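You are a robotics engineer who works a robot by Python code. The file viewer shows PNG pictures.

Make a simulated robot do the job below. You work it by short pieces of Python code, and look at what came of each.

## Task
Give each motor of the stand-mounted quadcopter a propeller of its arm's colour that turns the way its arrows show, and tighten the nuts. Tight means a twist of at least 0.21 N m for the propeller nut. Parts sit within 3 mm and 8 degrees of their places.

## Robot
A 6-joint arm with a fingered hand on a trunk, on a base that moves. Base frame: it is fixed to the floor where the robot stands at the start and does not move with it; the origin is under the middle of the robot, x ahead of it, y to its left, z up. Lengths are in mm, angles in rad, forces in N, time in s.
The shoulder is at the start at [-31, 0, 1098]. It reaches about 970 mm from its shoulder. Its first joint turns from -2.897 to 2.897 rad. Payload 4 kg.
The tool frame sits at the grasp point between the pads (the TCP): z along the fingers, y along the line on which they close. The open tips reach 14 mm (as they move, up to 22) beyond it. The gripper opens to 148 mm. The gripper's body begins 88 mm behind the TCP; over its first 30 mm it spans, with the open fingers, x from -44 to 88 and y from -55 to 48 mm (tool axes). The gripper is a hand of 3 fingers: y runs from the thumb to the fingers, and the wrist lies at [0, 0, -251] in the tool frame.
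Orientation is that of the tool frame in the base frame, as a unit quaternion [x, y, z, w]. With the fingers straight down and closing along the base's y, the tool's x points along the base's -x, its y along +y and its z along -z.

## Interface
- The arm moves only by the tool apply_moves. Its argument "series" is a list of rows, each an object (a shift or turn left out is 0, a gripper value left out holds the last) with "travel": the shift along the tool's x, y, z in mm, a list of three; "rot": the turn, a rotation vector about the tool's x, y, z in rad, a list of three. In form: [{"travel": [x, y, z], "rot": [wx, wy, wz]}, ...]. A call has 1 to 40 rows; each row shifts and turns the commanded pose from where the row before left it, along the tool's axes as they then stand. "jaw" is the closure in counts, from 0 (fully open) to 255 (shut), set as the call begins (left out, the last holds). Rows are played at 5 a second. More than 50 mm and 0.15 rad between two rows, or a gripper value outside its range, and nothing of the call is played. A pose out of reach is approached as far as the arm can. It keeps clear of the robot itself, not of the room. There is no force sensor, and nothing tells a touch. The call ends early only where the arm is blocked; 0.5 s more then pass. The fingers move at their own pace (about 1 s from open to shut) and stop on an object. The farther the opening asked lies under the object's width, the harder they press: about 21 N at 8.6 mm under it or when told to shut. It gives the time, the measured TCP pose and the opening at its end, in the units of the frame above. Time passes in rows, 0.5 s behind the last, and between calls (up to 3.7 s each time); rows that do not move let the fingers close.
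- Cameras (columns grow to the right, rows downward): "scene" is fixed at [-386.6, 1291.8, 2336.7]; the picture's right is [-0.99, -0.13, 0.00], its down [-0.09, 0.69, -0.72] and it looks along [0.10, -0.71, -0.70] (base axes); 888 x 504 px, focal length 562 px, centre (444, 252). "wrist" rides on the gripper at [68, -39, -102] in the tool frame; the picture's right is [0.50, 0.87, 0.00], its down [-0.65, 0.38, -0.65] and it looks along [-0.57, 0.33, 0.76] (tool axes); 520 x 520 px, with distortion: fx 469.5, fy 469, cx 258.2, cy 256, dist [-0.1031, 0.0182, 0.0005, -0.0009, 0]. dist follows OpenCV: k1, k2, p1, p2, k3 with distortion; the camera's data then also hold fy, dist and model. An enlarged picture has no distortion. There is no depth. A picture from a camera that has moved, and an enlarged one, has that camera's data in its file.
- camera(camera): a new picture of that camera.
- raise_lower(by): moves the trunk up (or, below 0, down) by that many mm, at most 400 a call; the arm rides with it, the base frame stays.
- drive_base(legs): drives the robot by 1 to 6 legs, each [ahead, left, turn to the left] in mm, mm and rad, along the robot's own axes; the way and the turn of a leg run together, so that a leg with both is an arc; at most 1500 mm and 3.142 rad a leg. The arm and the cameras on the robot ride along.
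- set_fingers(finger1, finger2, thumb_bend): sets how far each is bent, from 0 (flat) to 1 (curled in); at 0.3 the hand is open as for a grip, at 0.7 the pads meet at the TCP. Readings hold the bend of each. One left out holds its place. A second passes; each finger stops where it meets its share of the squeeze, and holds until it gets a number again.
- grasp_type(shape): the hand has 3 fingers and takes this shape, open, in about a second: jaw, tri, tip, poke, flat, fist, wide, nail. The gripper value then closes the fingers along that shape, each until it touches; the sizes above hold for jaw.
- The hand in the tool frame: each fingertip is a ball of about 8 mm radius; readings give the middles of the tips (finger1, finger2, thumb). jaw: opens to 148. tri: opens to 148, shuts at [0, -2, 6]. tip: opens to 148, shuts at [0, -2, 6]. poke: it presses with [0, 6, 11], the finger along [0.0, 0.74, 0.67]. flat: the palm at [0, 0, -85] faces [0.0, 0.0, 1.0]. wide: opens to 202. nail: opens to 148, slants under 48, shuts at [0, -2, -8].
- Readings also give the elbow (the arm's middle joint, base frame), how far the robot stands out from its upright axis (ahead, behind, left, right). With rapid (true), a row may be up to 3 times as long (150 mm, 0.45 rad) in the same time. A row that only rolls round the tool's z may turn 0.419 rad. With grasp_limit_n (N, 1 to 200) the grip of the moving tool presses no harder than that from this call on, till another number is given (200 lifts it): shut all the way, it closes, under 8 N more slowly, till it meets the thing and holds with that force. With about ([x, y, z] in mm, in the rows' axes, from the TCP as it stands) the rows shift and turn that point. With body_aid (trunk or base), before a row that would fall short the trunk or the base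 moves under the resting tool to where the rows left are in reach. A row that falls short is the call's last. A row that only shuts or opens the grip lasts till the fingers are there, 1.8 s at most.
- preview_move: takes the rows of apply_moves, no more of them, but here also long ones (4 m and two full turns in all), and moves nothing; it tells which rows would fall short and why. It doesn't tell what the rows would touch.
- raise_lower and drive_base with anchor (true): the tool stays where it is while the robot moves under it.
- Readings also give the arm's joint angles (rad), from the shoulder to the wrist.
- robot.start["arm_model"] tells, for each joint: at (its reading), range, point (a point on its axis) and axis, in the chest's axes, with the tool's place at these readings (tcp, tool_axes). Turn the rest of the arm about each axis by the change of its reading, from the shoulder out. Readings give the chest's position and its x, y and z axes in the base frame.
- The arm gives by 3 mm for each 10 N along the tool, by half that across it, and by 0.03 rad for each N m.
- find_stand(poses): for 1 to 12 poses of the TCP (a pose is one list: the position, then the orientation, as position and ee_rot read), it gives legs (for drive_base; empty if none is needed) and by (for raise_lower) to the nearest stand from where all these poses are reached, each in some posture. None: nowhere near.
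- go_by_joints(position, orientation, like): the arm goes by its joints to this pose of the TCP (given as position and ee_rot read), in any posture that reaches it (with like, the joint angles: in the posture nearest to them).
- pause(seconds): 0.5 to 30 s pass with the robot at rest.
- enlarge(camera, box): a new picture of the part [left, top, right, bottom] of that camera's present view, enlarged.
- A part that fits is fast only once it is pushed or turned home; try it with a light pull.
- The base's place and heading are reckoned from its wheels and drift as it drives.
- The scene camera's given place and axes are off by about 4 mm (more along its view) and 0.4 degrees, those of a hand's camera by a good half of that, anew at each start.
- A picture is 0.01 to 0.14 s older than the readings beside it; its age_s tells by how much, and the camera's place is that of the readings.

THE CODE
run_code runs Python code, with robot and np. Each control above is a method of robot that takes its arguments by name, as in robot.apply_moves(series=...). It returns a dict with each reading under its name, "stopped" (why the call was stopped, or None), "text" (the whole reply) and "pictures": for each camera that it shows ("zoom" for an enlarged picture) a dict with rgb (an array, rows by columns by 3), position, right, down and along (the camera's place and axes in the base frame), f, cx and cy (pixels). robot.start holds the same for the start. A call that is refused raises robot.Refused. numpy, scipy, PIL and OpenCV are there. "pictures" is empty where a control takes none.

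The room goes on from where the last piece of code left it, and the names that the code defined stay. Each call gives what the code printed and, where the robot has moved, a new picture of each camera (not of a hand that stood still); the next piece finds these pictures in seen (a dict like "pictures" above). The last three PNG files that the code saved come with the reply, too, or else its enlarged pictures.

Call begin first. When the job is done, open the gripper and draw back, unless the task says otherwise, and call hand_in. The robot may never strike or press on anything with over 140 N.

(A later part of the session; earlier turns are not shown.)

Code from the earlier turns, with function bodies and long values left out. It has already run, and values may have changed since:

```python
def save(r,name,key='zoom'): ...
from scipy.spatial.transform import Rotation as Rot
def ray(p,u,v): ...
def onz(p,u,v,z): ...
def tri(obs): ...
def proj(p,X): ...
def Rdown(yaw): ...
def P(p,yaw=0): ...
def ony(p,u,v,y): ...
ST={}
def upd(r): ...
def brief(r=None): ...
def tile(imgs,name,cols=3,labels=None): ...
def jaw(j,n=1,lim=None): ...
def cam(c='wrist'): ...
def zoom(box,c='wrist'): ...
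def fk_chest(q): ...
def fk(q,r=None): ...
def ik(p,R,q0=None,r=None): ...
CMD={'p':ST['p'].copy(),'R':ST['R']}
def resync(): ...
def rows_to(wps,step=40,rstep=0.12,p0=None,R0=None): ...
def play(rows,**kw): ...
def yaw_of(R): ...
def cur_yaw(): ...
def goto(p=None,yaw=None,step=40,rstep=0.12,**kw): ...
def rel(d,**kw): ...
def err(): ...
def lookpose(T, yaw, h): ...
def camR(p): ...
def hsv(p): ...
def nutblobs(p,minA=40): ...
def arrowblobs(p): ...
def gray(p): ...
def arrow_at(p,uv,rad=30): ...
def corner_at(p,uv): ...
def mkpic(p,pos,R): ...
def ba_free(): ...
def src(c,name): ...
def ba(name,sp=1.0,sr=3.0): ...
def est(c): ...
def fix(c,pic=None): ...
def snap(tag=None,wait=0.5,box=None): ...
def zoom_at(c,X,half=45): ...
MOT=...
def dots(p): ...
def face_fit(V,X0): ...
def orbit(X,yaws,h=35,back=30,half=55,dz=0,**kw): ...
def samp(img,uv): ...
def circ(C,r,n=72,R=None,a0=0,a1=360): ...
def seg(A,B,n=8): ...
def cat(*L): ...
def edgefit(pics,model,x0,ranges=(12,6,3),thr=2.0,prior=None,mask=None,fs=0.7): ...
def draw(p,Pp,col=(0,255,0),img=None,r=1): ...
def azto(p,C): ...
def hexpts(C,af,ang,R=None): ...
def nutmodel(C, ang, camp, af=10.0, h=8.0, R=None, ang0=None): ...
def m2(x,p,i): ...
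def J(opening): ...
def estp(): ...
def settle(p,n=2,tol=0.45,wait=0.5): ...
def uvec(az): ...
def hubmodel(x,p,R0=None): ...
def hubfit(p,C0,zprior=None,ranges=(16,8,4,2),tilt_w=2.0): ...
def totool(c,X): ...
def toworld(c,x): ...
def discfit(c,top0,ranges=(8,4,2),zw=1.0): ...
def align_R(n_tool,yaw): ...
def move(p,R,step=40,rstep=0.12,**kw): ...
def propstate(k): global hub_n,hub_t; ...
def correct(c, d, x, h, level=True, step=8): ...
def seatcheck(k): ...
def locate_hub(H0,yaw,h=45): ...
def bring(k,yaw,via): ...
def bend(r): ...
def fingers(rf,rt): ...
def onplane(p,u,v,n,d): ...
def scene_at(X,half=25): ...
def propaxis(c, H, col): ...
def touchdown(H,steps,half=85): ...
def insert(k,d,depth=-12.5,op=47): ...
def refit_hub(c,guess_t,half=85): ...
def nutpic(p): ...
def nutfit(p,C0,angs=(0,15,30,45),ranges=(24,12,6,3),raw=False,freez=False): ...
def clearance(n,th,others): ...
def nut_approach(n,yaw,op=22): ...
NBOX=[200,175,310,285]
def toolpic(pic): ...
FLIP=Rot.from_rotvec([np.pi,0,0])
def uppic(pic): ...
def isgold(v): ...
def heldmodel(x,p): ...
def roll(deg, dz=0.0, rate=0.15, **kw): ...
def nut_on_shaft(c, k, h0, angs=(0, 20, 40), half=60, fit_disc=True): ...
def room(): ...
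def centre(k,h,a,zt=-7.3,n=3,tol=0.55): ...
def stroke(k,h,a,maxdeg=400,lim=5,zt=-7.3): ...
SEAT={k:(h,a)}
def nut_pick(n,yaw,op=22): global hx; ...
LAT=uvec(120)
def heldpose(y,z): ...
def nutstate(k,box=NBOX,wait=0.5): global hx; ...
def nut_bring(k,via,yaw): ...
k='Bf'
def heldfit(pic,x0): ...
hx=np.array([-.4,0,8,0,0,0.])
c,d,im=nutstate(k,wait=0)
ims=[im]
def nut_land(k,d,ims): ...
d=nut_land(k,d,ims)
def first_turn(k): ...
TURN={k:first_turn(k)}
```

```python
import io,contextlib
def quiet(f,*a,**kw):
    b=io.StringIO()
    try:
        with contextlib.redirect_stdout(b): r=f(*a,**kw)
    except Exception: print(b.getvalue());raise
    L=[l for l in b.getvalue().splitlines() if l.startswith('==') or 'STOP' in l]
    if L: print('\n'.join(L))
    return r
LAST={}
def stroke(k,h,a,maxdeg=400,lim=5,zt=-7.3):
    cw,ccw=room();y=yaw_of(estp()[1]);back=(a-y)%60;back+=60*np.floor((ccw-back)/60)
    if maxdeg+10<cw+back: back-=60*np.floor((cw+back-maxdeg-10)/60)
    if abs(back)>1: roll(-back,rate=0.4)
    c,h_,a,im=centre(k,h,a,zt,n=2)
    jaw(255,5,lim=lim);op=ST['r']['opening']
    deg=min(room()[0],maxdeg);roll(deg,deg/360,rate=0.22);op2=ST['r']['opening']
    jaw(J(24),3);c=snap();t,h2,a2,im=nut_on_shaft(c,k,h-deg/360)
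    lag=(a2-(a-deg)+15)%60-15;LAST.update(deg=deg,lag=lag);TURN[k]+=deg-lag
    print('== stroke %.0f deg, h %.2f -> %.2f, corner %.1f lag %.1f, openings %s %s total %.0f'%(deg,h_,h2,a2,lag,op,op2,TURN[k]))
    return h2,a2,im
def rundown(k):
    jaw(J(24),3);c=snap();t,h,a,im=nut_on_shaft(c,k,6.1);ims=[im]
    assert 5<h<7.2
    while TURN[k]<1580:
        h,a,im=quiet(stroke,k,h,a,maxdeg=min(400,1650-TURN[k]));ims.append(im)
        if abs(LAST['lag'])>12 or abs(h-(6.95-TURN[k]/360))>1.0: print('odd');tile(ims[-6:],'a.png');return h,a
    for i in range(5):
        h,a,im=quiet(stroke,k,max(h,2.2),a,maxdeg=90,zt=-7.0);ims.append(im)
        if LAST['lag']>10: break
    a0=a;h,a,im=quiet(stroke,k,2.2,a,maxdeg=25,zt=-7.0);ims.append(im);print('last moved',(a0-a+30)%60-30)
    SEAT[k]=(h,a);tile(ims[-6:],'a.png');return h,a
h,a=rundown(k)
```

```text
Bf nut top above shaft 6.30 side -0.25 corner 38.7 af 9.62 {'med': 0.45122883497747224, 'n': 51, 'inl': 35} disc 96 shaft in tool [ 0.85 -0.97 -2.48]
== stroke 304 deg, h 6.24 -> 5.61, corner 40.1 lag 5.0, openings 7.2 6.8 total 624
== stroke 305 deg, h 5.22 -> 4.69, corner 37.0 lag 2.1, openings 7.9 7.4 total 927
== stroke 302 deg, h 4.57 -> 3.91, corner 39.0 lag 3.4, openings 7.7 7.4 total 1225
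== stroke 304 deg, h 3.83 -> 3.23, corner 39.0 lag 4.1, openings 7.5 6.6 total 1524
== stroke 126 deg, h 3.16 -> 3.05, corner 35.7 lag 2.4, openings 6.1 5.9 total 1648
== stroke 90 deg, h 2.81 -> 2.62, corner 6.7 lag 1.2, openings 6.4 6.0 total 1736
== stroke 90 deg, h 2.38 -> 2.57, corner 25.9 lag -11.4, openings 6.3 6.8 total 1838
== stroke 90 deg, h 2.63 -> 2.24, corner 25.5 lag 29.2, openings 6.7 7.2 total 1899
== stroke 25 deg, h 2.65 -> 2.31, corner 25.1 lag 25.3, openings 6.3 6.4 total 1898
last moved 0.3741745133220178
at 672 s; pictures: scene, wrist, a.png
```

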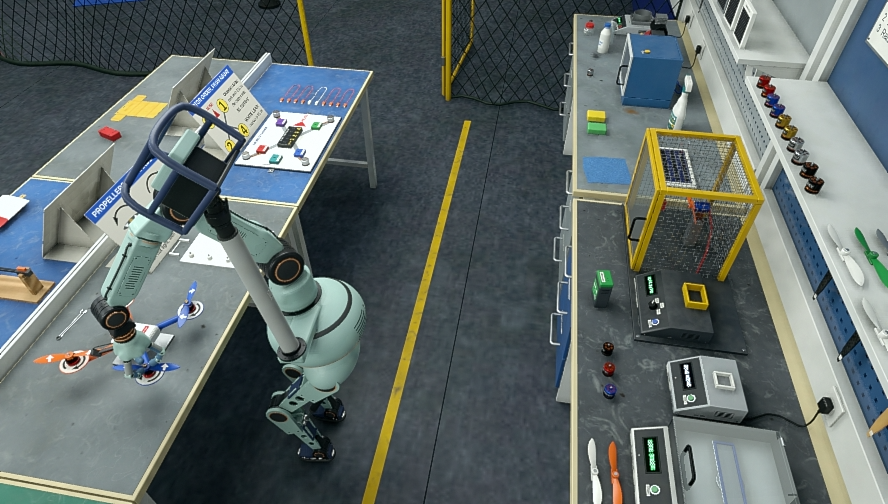

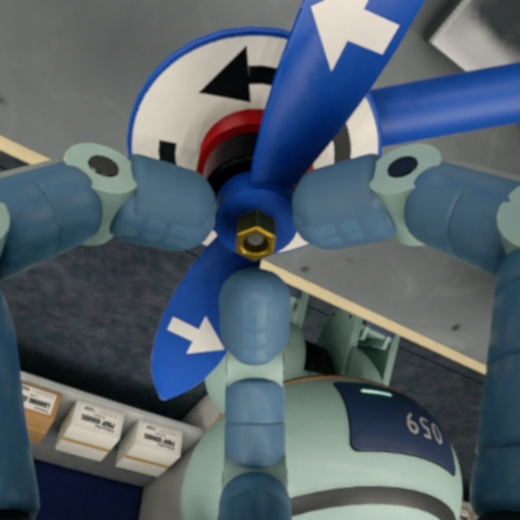

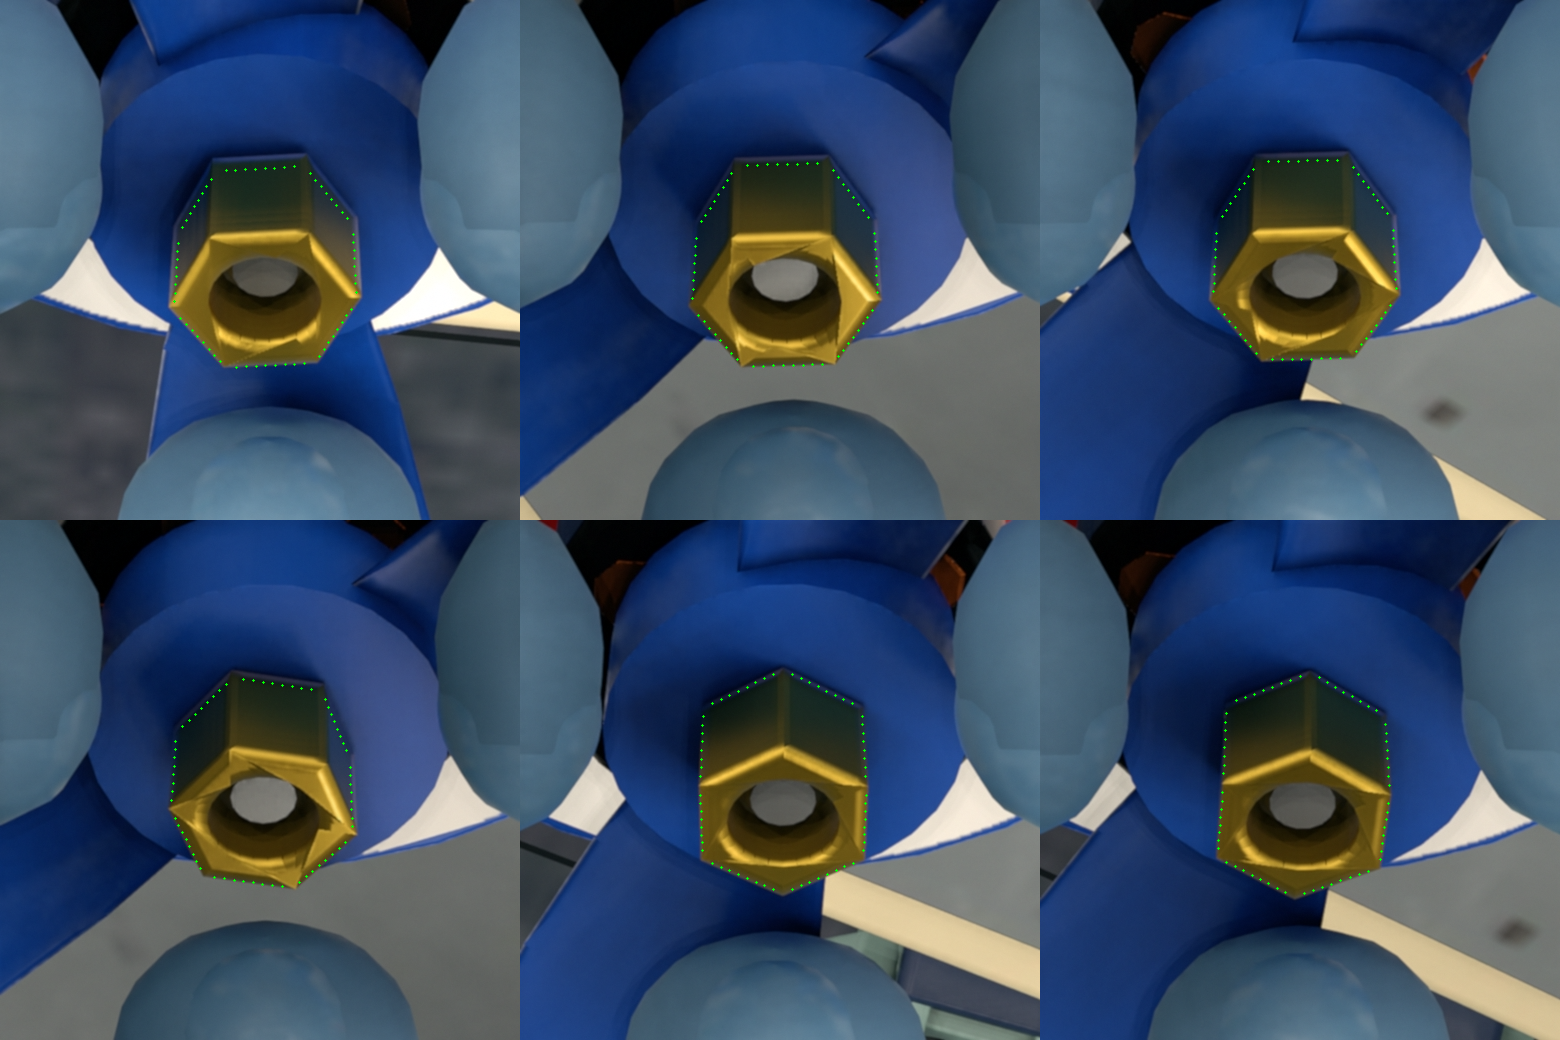

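```python
rel([0,0,30],step=8);goto([640,300,1010],-120);goto([760,-150,960],-89.3)
nut_pick('nA',-89.3)
import shutil;shutil.copy('a.png','b.png')
```

```text
[ 785.61 -234.34   31.26    9.74] {'med': 0.3823467556358696, 'n': 52, 'inl': 50}
[ 785.05 -233.51   31.25    9.7 ] {'med': 0.21843891676634947, 'n': 47, 'inl': 41} tool [ 0.31 -0.17  6.45]
[ 784.82 -234.1    31.05    9.72] {'med': 0.21780164821144424, 'n': 43, 'inl': 42} tool [ 0.44 -0.18 -3.91]
[ 784.91 -234.76   30.96    9.75] {'med': 0.26100709286238744, 'n': 43, 'inl': 41} tool [-0.84  0.24 -7.91]
t 689.7 p [782.4, -232.1, 824.8] yaw -89.2 z [0.0028, -0.0028, -1.0] open 7.9 tips [[9.9, 5.9, -8.8], [-8.9, 4.3, -9.8], [0.1, -10.9, -9.0]] q [0.66, 0.843, 0.0, 1.342, 0.126, 0.834, -0.738] stop None
[ 0.07 -0.39  8.    0.    0.    0.  ] {'med': 0.47086997304178824, 'n': 30, 'inl': 17} 7.6
at 691 s; pictures: scene, wrist, a.png, b.png
```

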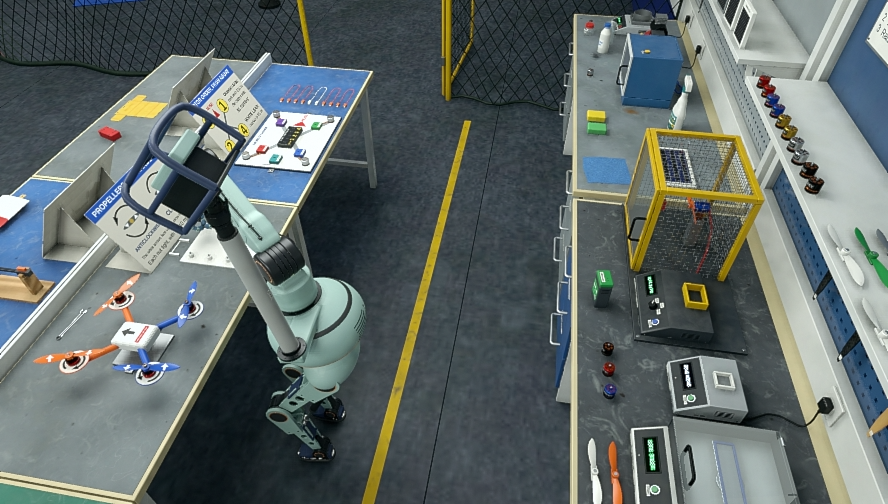

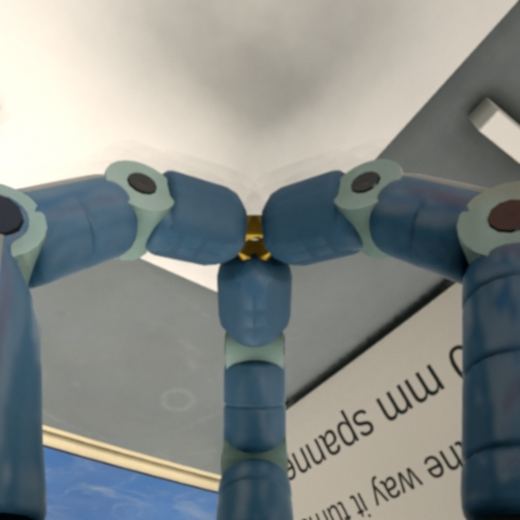

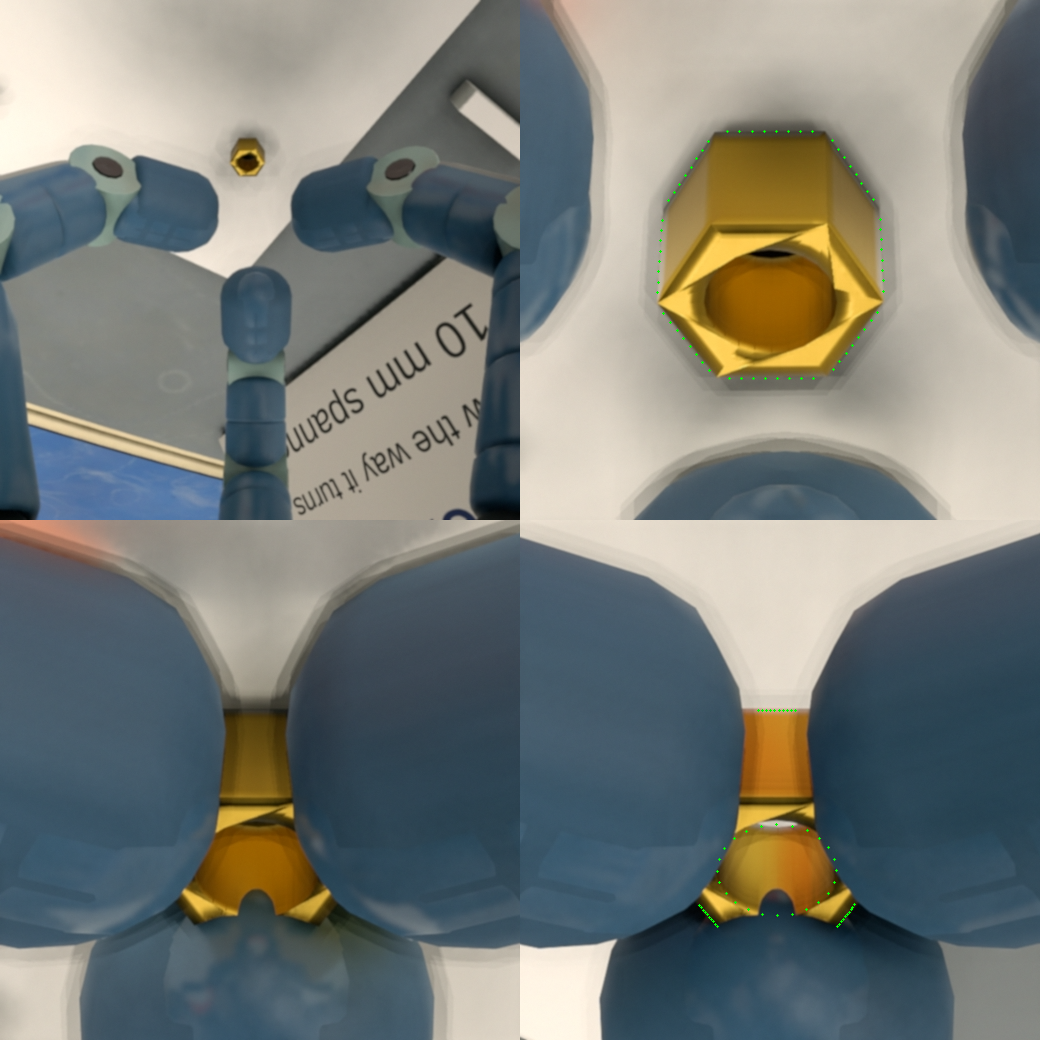

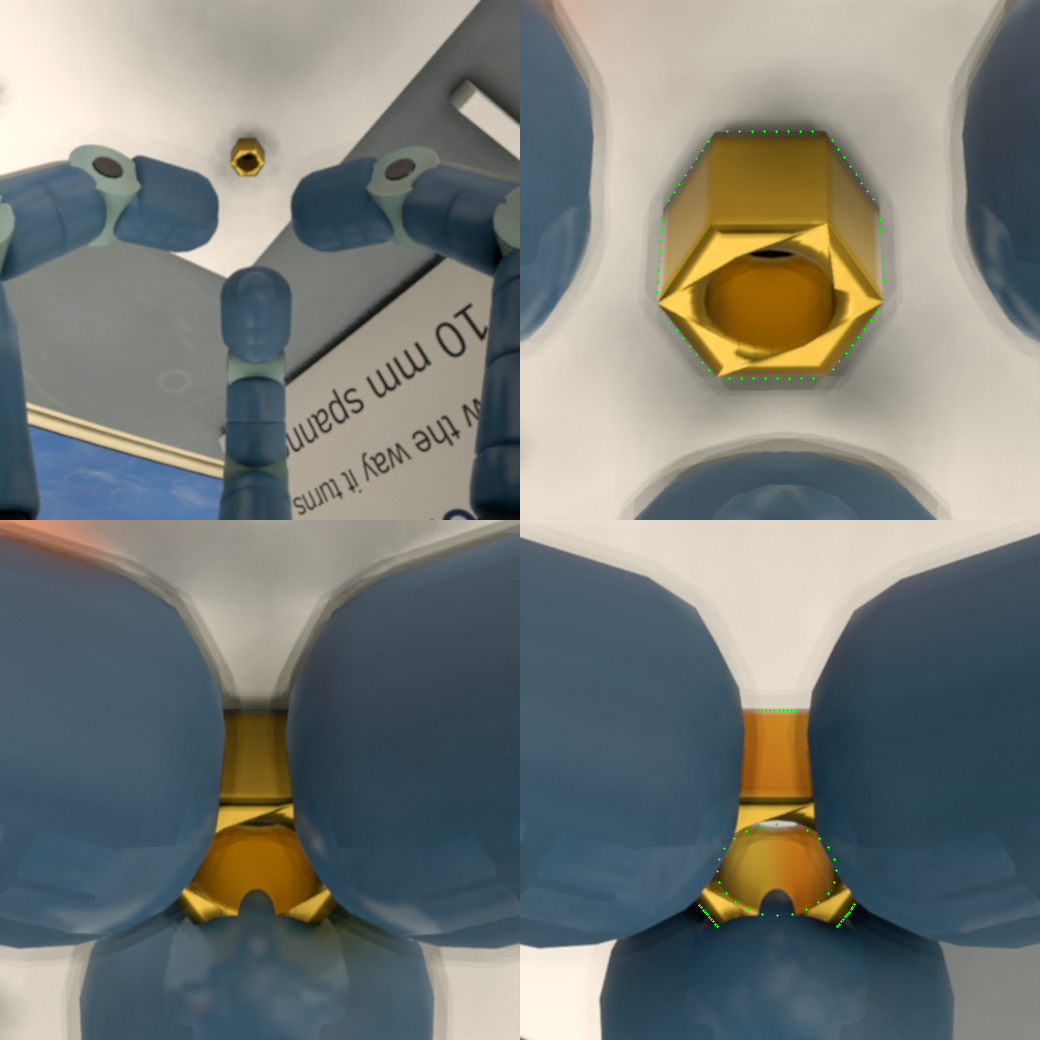

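```python
k='On';d=nut_bring(k,[([760,-200,1000],-89.3),([760,150,1010],0)],78)
```

```text
room (np.float64(328.1902250509355), np.float64(7.563042895726873))
held top [ 0.09 -0.24] bottom [ 0.09 -0.24] lean 0.0 16 disc 148 bottom-shaft [-0.7   1.24 28.39] cmdz 963.98 open 7.6
held top [ 0.31 -0.23] bottom [ 0.31 -0.23] lean 0.0 25 disc 111 bottom-shaft [-0.42  0.42  6.93] cmdz 941.60 open 7.3
held top [ 0.32 -0.23] bottom [ 0.32 -0.23] lean 0.0 25 disc 99 bottom-shaft [ 0.73 -0.41  1.55] cmdz 936.67 open 7.3
held top [ 0.11 -0.27] bottom [ 0.11 -0.27] lean 0.0 22 disc 102 bottom-shaft [0.62 0.84 1.56] cmdz 936.62 open 7.7
at 706 s; pictures: scene, wrist, a.png
```

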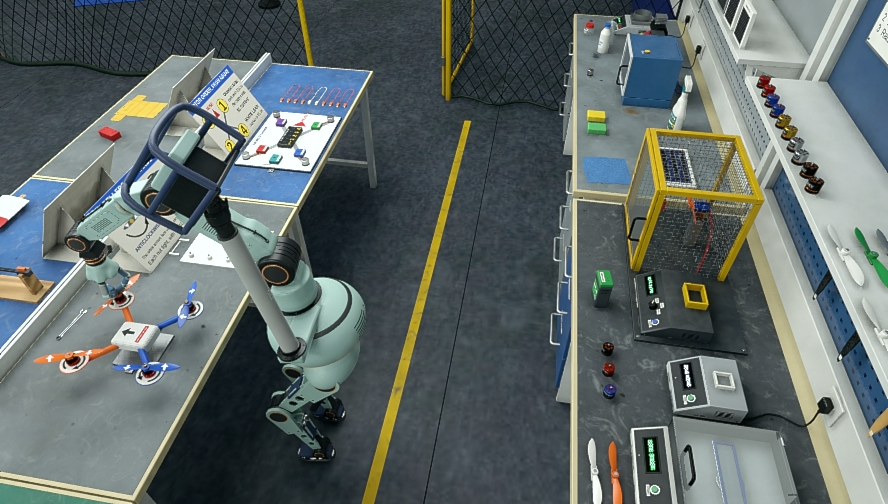

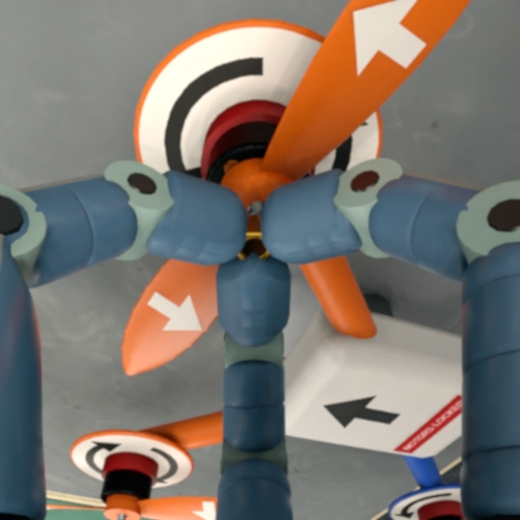

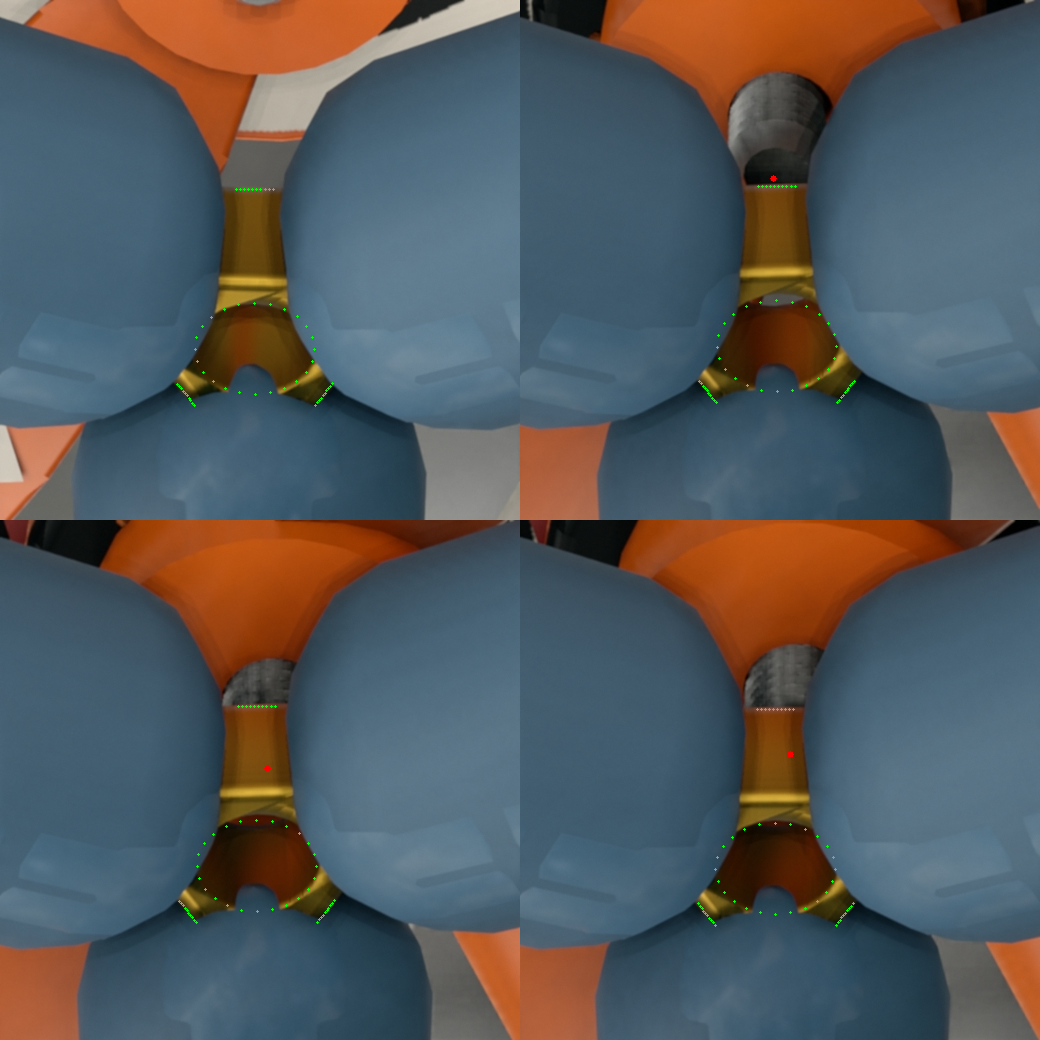

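```python
print(err())
def sync():
    p,R=estp();CMD['p']=p.copy();CMD['R']=R
sync();ims=[]
for i in range(4):
    rel([-0.7*d[0],-0.7*d[1],0.5*(1.5-d[2])]);c,d,im=nutstate(k);ims.append(im)
    if np.hypot(*d[:2])<0.55: break
brief();tile(ims,'a.png',2)
```

```text
(array([ 0.13,  1.37, 10.48]), array([ 0.13, -0.34,  0.07]))
held top [0.35 0.19] bottom [0.35 0.19] lean 0.0 23 disc 107 bottom-shaft [-0.01  0.38  1.59] cmdz 945.70 open 7.7
t 706.4 p [863.7, 204.0, 946.7] yaw 78.1 z [0.0059, 0.0022, -1.0] open 7.7 tips [[9.5, 5.0, -9.0], [-8.6, 5.4, -9.3], [0.1, -10.9, -9.0]] q [-0.112, 0.531, 0.0, 1.494, -0.019, 0.956, -2.798] stop None
at 706 s; pictures: scene, wrist, a.png
```

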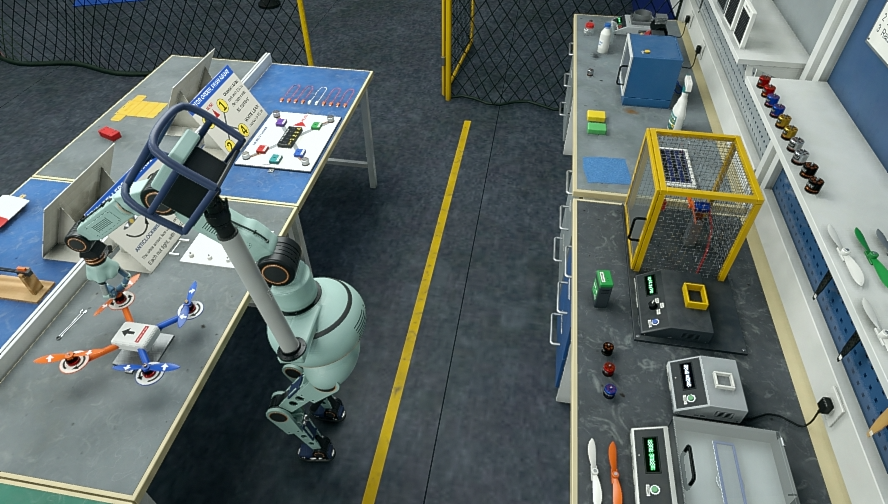

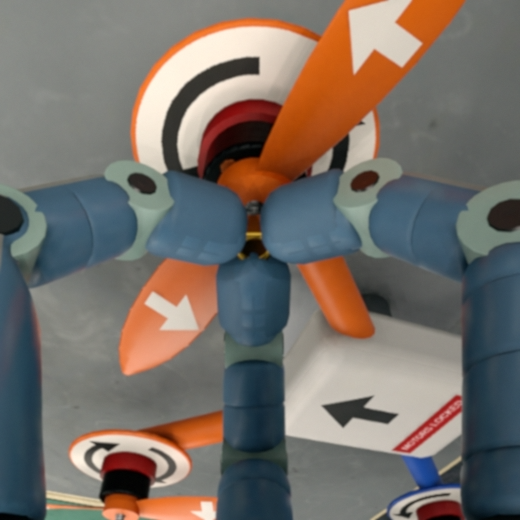

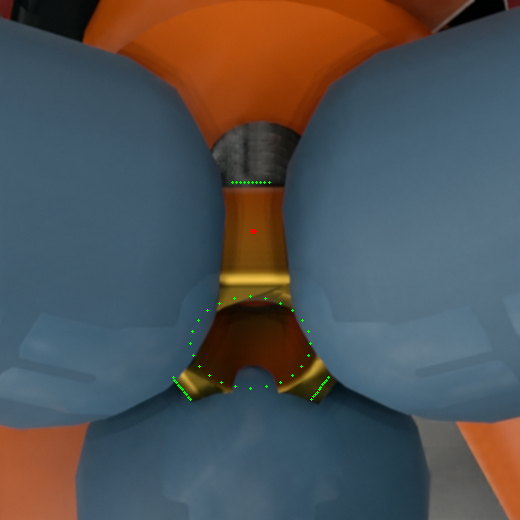

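```python
ims=[];d=nut_land(k,d,ims);tile(ims,'a.png',3)
```

```text
held top [ 0.79 -0.35] bottom [ 0.79 -0.35] lean 0.0 22 disc 99 bottom-shaft [-0.51 -0.99  0.63] cmdz 944.31 open 7.7
held top [ 0.55 -0.16] bottom [ 0.55 -0.16] lean 0.0 21 disc 98 bottom-shaft [ 0.3  -0.52 -0.85] cmdz 942.69 open 7.6
held top [ 0.06 -0.69] bottom [ 0.06 -0.69] lean 0.0 19 disc 98 bottom-shaft [ 0.07  0.14 -1.72] cmdz 941.64 open 7.7
at 710 s; pictures: scene, wrist, a.png
```

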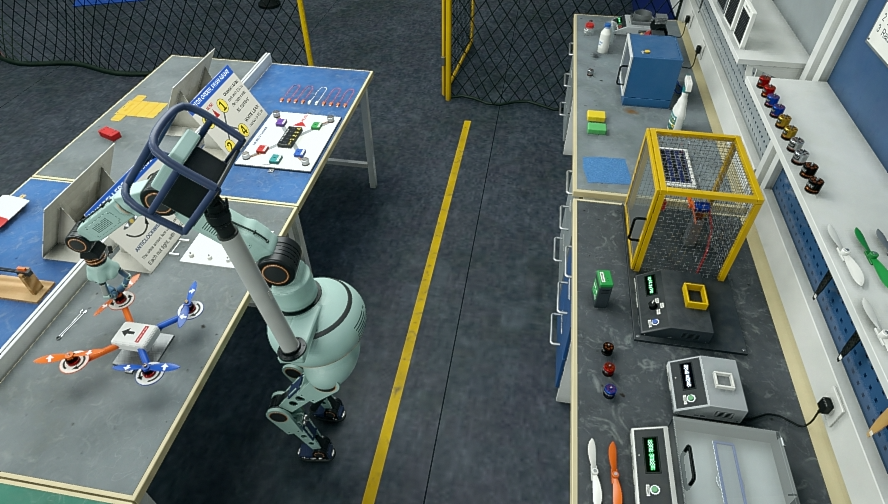

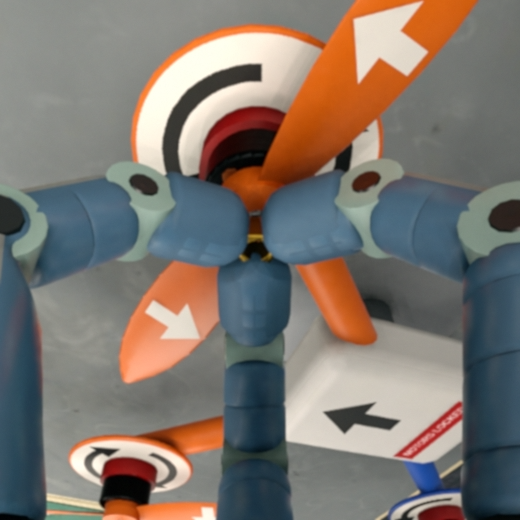

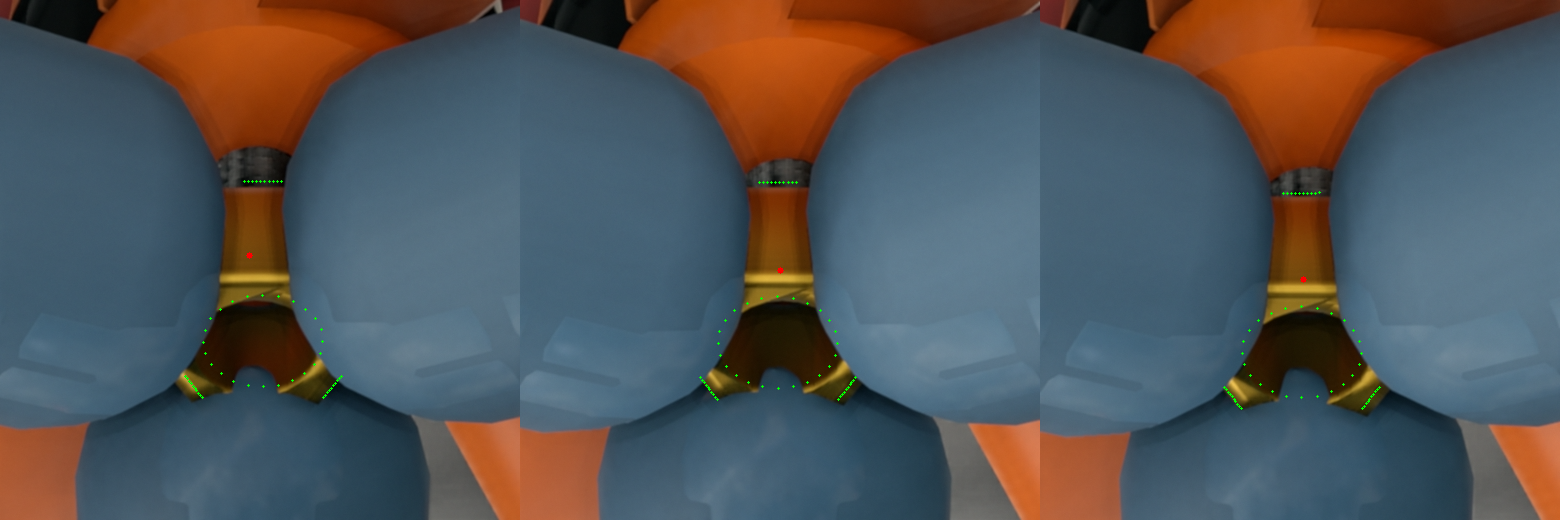

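```python
TURN[k]=first_turn(k)
```

```text
shaft in tool [ 0.04 -0.13 -2.4 ] 116 7.7 -0.894
shaft in tool [ 0.32 -0.2  -2.11] 91 7.7 1.021
shaft in tool [ 0.22 -0.38 -2.54] 112 7.6 2.932
at 720 s; pictures: scene, wrist, a.png
```

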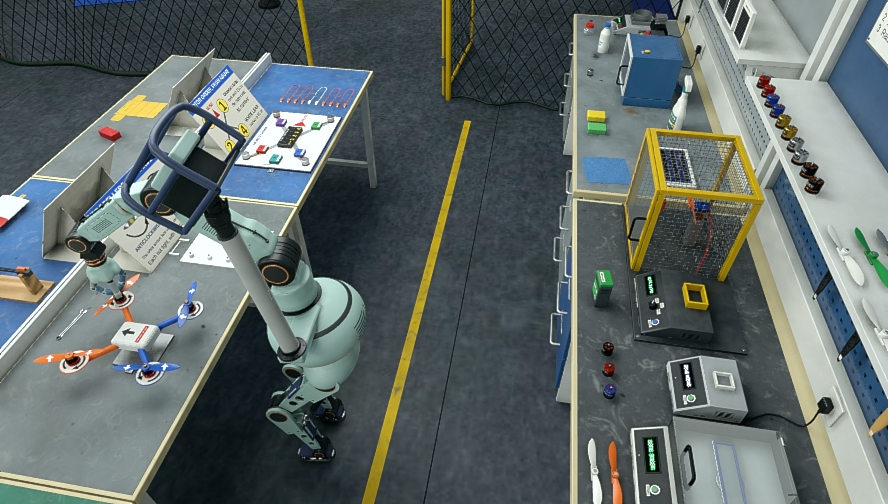

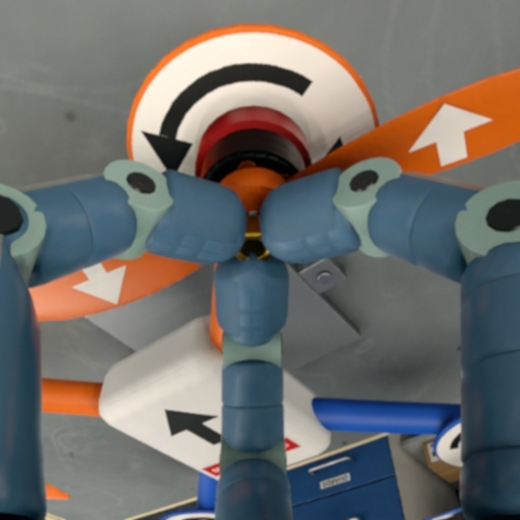

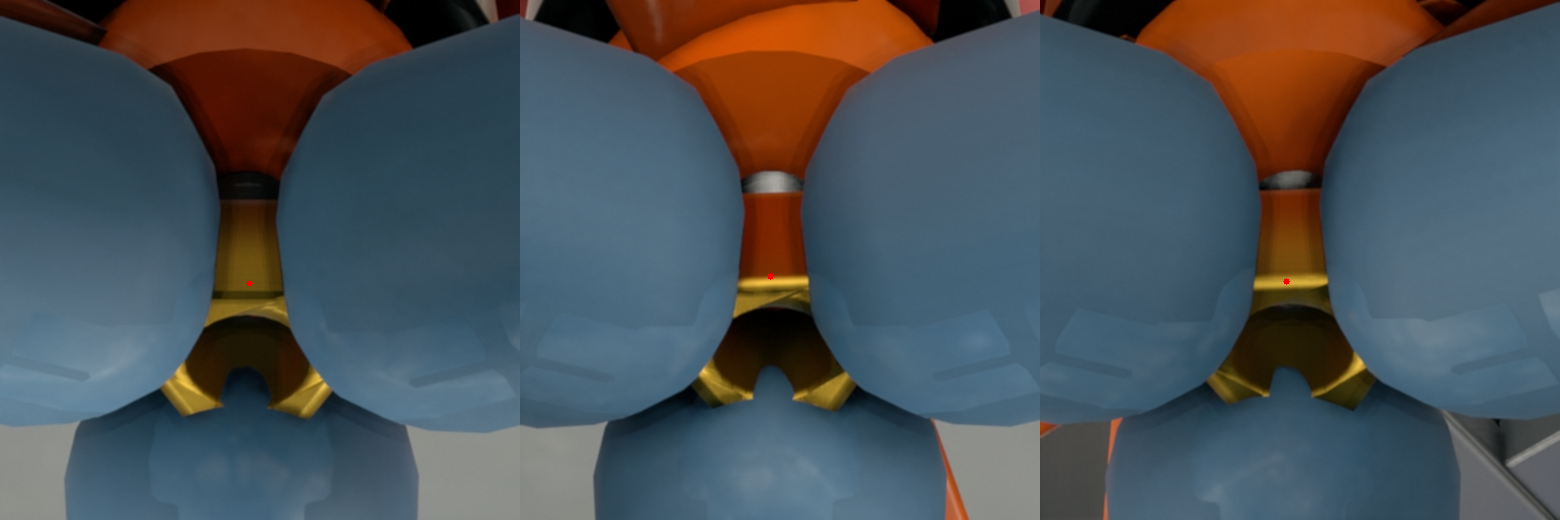

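```python
def huepic(p):
    rgb=np.array(p['rgb']).astype(float);R,G,B=rgb[...,0],rgb[...,1],rgb[...,2];s=rgb.sum(2)+40
    q=dict(p);q['rgb']=np.stack([np.sqrt(G)*10,np.clip((R+G)/2-B,0,None)/s*250,np.clip(G-0.45*R-0.55*B,-10,None)/s*600],-1);return q
def nut_on_shaft(c,k,h0,angs=(0,15,30,45),half=60):
    t,i2=discfit(c,MOT[k]);c['z']=zoom_at(c,t+[0,0,h0-4],half);p=c['z'];best=None;u=uvec(azto(p,t)+90)
    for q in(p,huepic(p)):
     for a0 in angs:
      for dh in(0,-.8,.8):
        x=np.r_[0,h0+dh,a0]
        for it in range(2):
            aa=x[2]
            def mm(x,p,i):
                C=t+u*x[0]+[0,0,x[1]];return cat(nutmodel(C,x[2],p['position'],9.95,8.0,ang0=aa),circ(C,3.27,24))
            x,info=edgefit([q],mm,x,ranges=(12,6,3) if it==0 else(3,),thr=1.5)
        Pp,Tt=mm(x,p,0);uv=proj(p,Pp);tt=proj(p,Pp+.05*Tt)-uv;tt/=np.linalg.norm(tt,axis=1)[:,None];nn=np.c_[tt[:,1],-tt[:,0]]
        img=np.sqrt(np.array(p['rgb']).astype(float));sc_=np.sqrt(np.linalg.norm(samp(img,uv+2*nn)-samp(img,uv-2*nn),axis=1)).mean()
        if best is None or sc_>best[3]: best=(x,info,Pp,sc_)
    x,info,Pp,sc_=best
    print(k,'nut top above shaft %.2f'%x[1],'side %.2f'%x[0],'corner %.1f'%(x[2]%60),info,'score %.2f'%sc_,'disc',i2['inl'],'shaft in tool',totool(c,t))
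    return t,x[1],x[2]%60,draw(p,Pp)
jaw(J(24),3);ims=[]
for i in range(3):
    c=snap();t,h,a,im=nut_on_shaft(c,k,6.1);ims.append(im);print(yaw_of(c['est'][1]))
    if i<2: roll(-130,rate=0.4)
tile(ims,'a.png')
```

```text
On nut top above shaft 6.05 side -0.26 corner 52.3 {'med': 0.4994739172135292, 'n': 86, 'inl': 67} score 1.90 disc 111 shaft in tool [ 0.27 -0.31 -2.77]
109.80741794793184
On nut top above shaft 6.42 side -0.09 corner 53.1 {'med': 0.495577764593359, 'n': 79, 'inl': 57} score 2.09 disc 91 shaft in tool [-0.31  0.24 -2.59]
-120.5171114887531
On nut top above shaft 6.05 side 0.03 corner 52.3 {'med': 0.4652996769077162, 'n': 87, 'inl': 63} score 1.95 disc 83 shaft in tool [ 0.31 -0.08 -2.43]
9.497723769286843
at 726 s; pictures: scene, wrist, a.png
```

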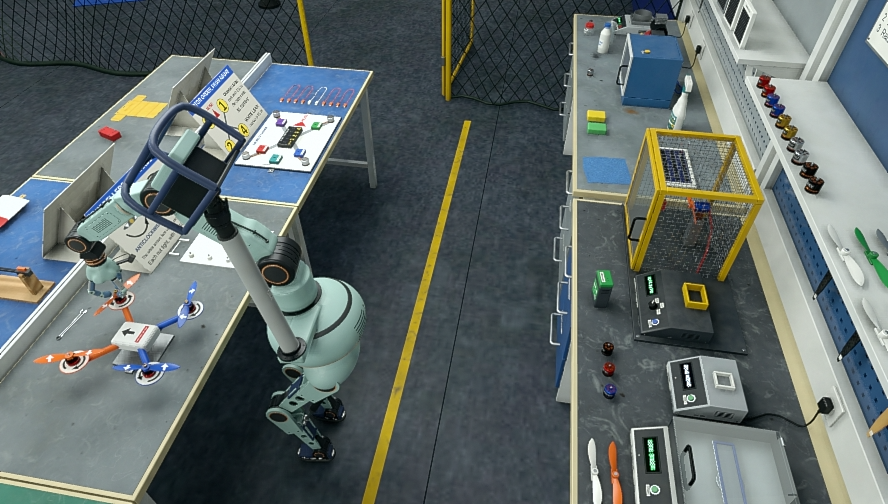

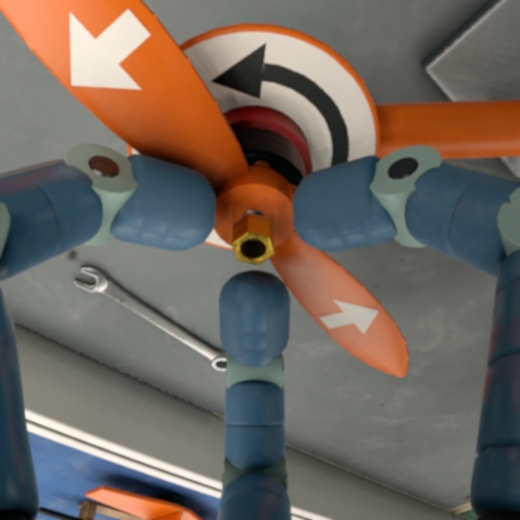

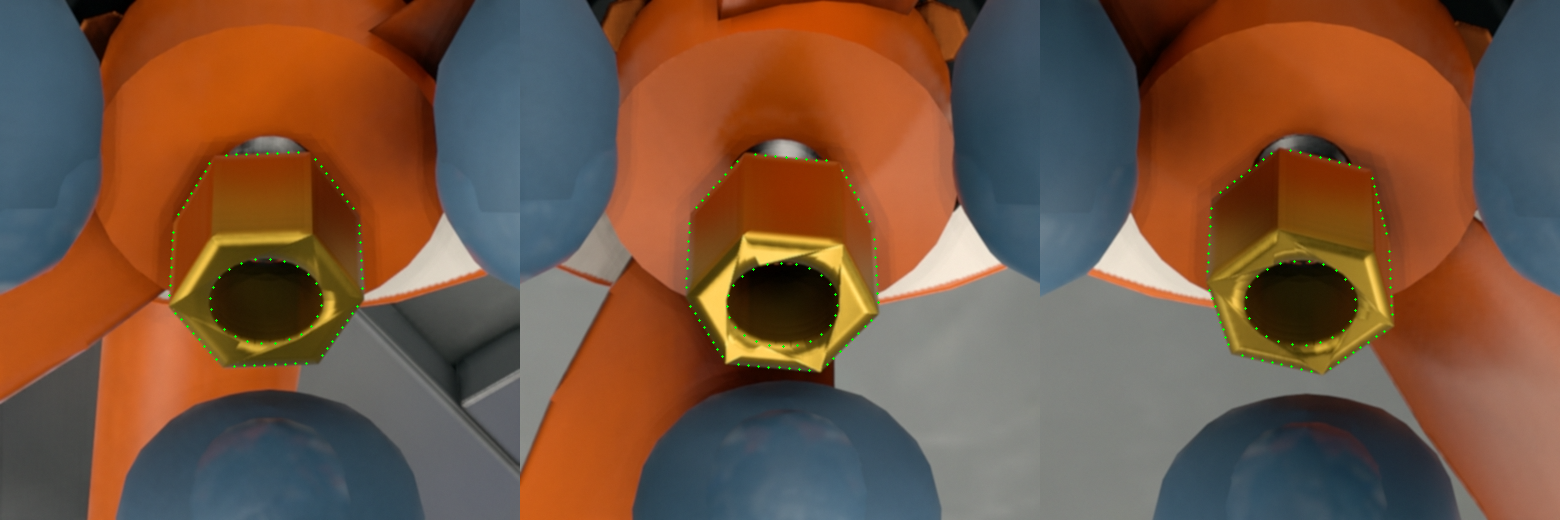

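```python
h,a=rundown(k)
```

```text
On nut top above shaft 6.05 side 0.05 corner 52.2 {'med': 0.48432084414962107, 'n': 86, 'inl': 64} score 1.94 disc 83 shaft in tool [ 0.35 -0.07 -2.42]
== stroke 302 deg, h 6.15 -> 5.22, corner 51.6 lag 1.6, openings 7.7 7.4 total 629
== stroke 301 deg, h 5.24 -> 4.33, corner 52.9 lag 2.3, openings 7.7 7.1 total 928
== stroke 303 deg, h 4.32 -> 3.52, corner 52.4 lag 1.9, openings 7.0 7.4 total 1230
== stroke 302 deg, h 3.53 -> 2.72, corner 52.6 lag 3.3, openings 7.3 6.9 total 1529
== stroke 121 deg, h 3.01 -> 2.82, corner 55.7 lag 3.9, openings 6.8 6.6 total 1646
== stroke 90 deg, h 2.97 -> 2.36, corner 30.6 lag 4.9, openings 7.9 7.5 total 1731
== stroke 90 deg, h 2.65 -> 2.17, corner 45.9 lag 44.8, openings 7.0 6.5 total 1776
== stroke 25 deg, h 2.36 -> 2.09, corner 43.9 lag 24.7, openings 7.4 7.4 total 1777
last moved 2.0152805611178977
at 816 s; pictures: scene, wrist, a.png
```

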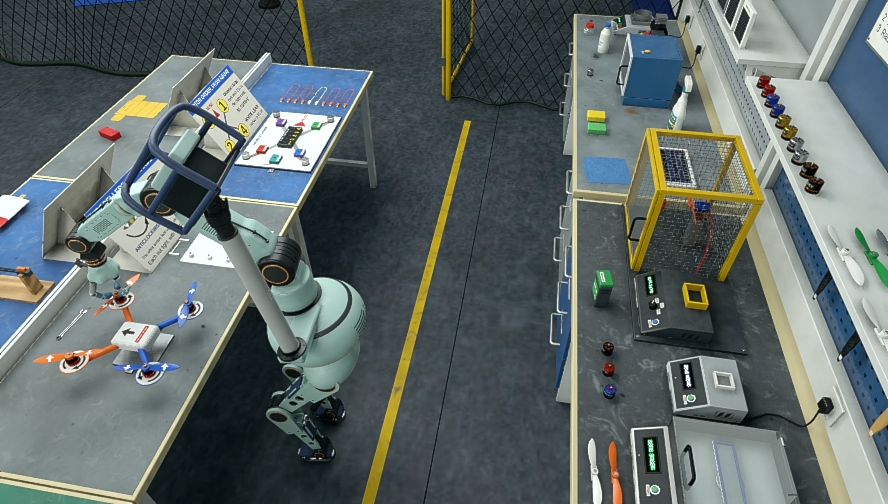

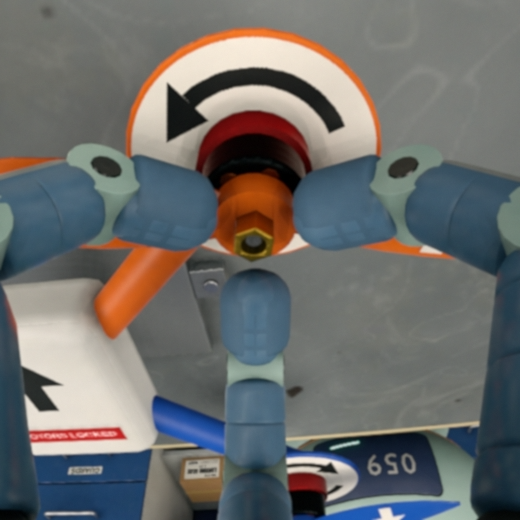

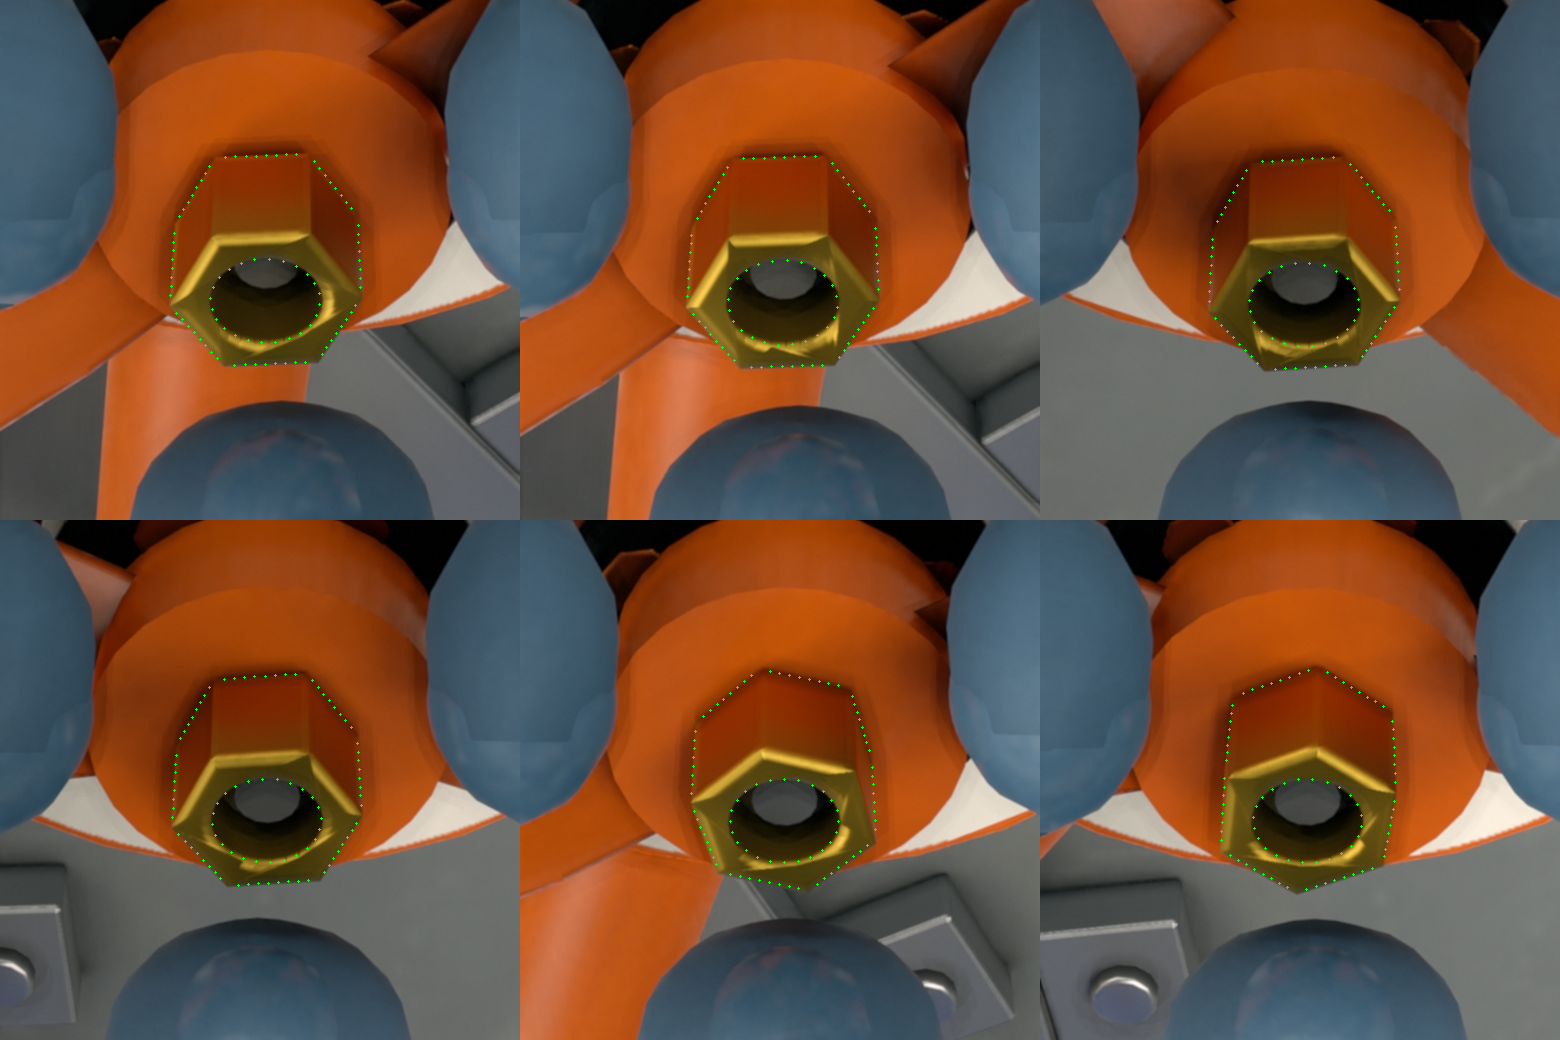

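```python
rel([0,0,30],step=8);upd(robot.pause(seconds=0.5));sync();goto([760,150,1010],-150);goto([690,-200,930],-107)
nut_pick('nB',-107)
```

```text
[ 685.09 -254.26    7.46    9.74] {'med': 0.3796573584977023, 'n': 52, 'inl': 44}
[ 684.62 -253.97    7.57    9.73] {'med': 0.28742896897991055, 'n': 53, 'inl': 40} tool [0.79 0.2  6.24]
[ 684.53 -253.79    7.42    9.74] {'med': 0.24988154214134717, 'n': 50, 'inl': 41} tool [-0.37 -0.68 -3.91]
[ 684.24 -253.48    7.59    9.71] {'med': 0.24318983847772407, 'n': 48, 'inl': 41} tool [-0.09 -0.8  -8.23]
t 832.3 p [685.2, -252.6, 826.0] yaw -106.8 z [0.0008, -0.0044, -1.0] open 8.3 tips [[10.6, 5.2, -8.9], [-8.9, 5.1, -8.3], [0.4, -12.5, -9.4]] q [0.798, 0.726, 0.0, 1.628, 0.176, 0.682, -0.621] stop None
[ 0.2  -0.13  8.    0.    0.    0.  ] {'med': 0.8858339873982515, 'n': 26, 'inl': 18} 8.3
at 834 s; pictures: scene, wrist, a.png
```

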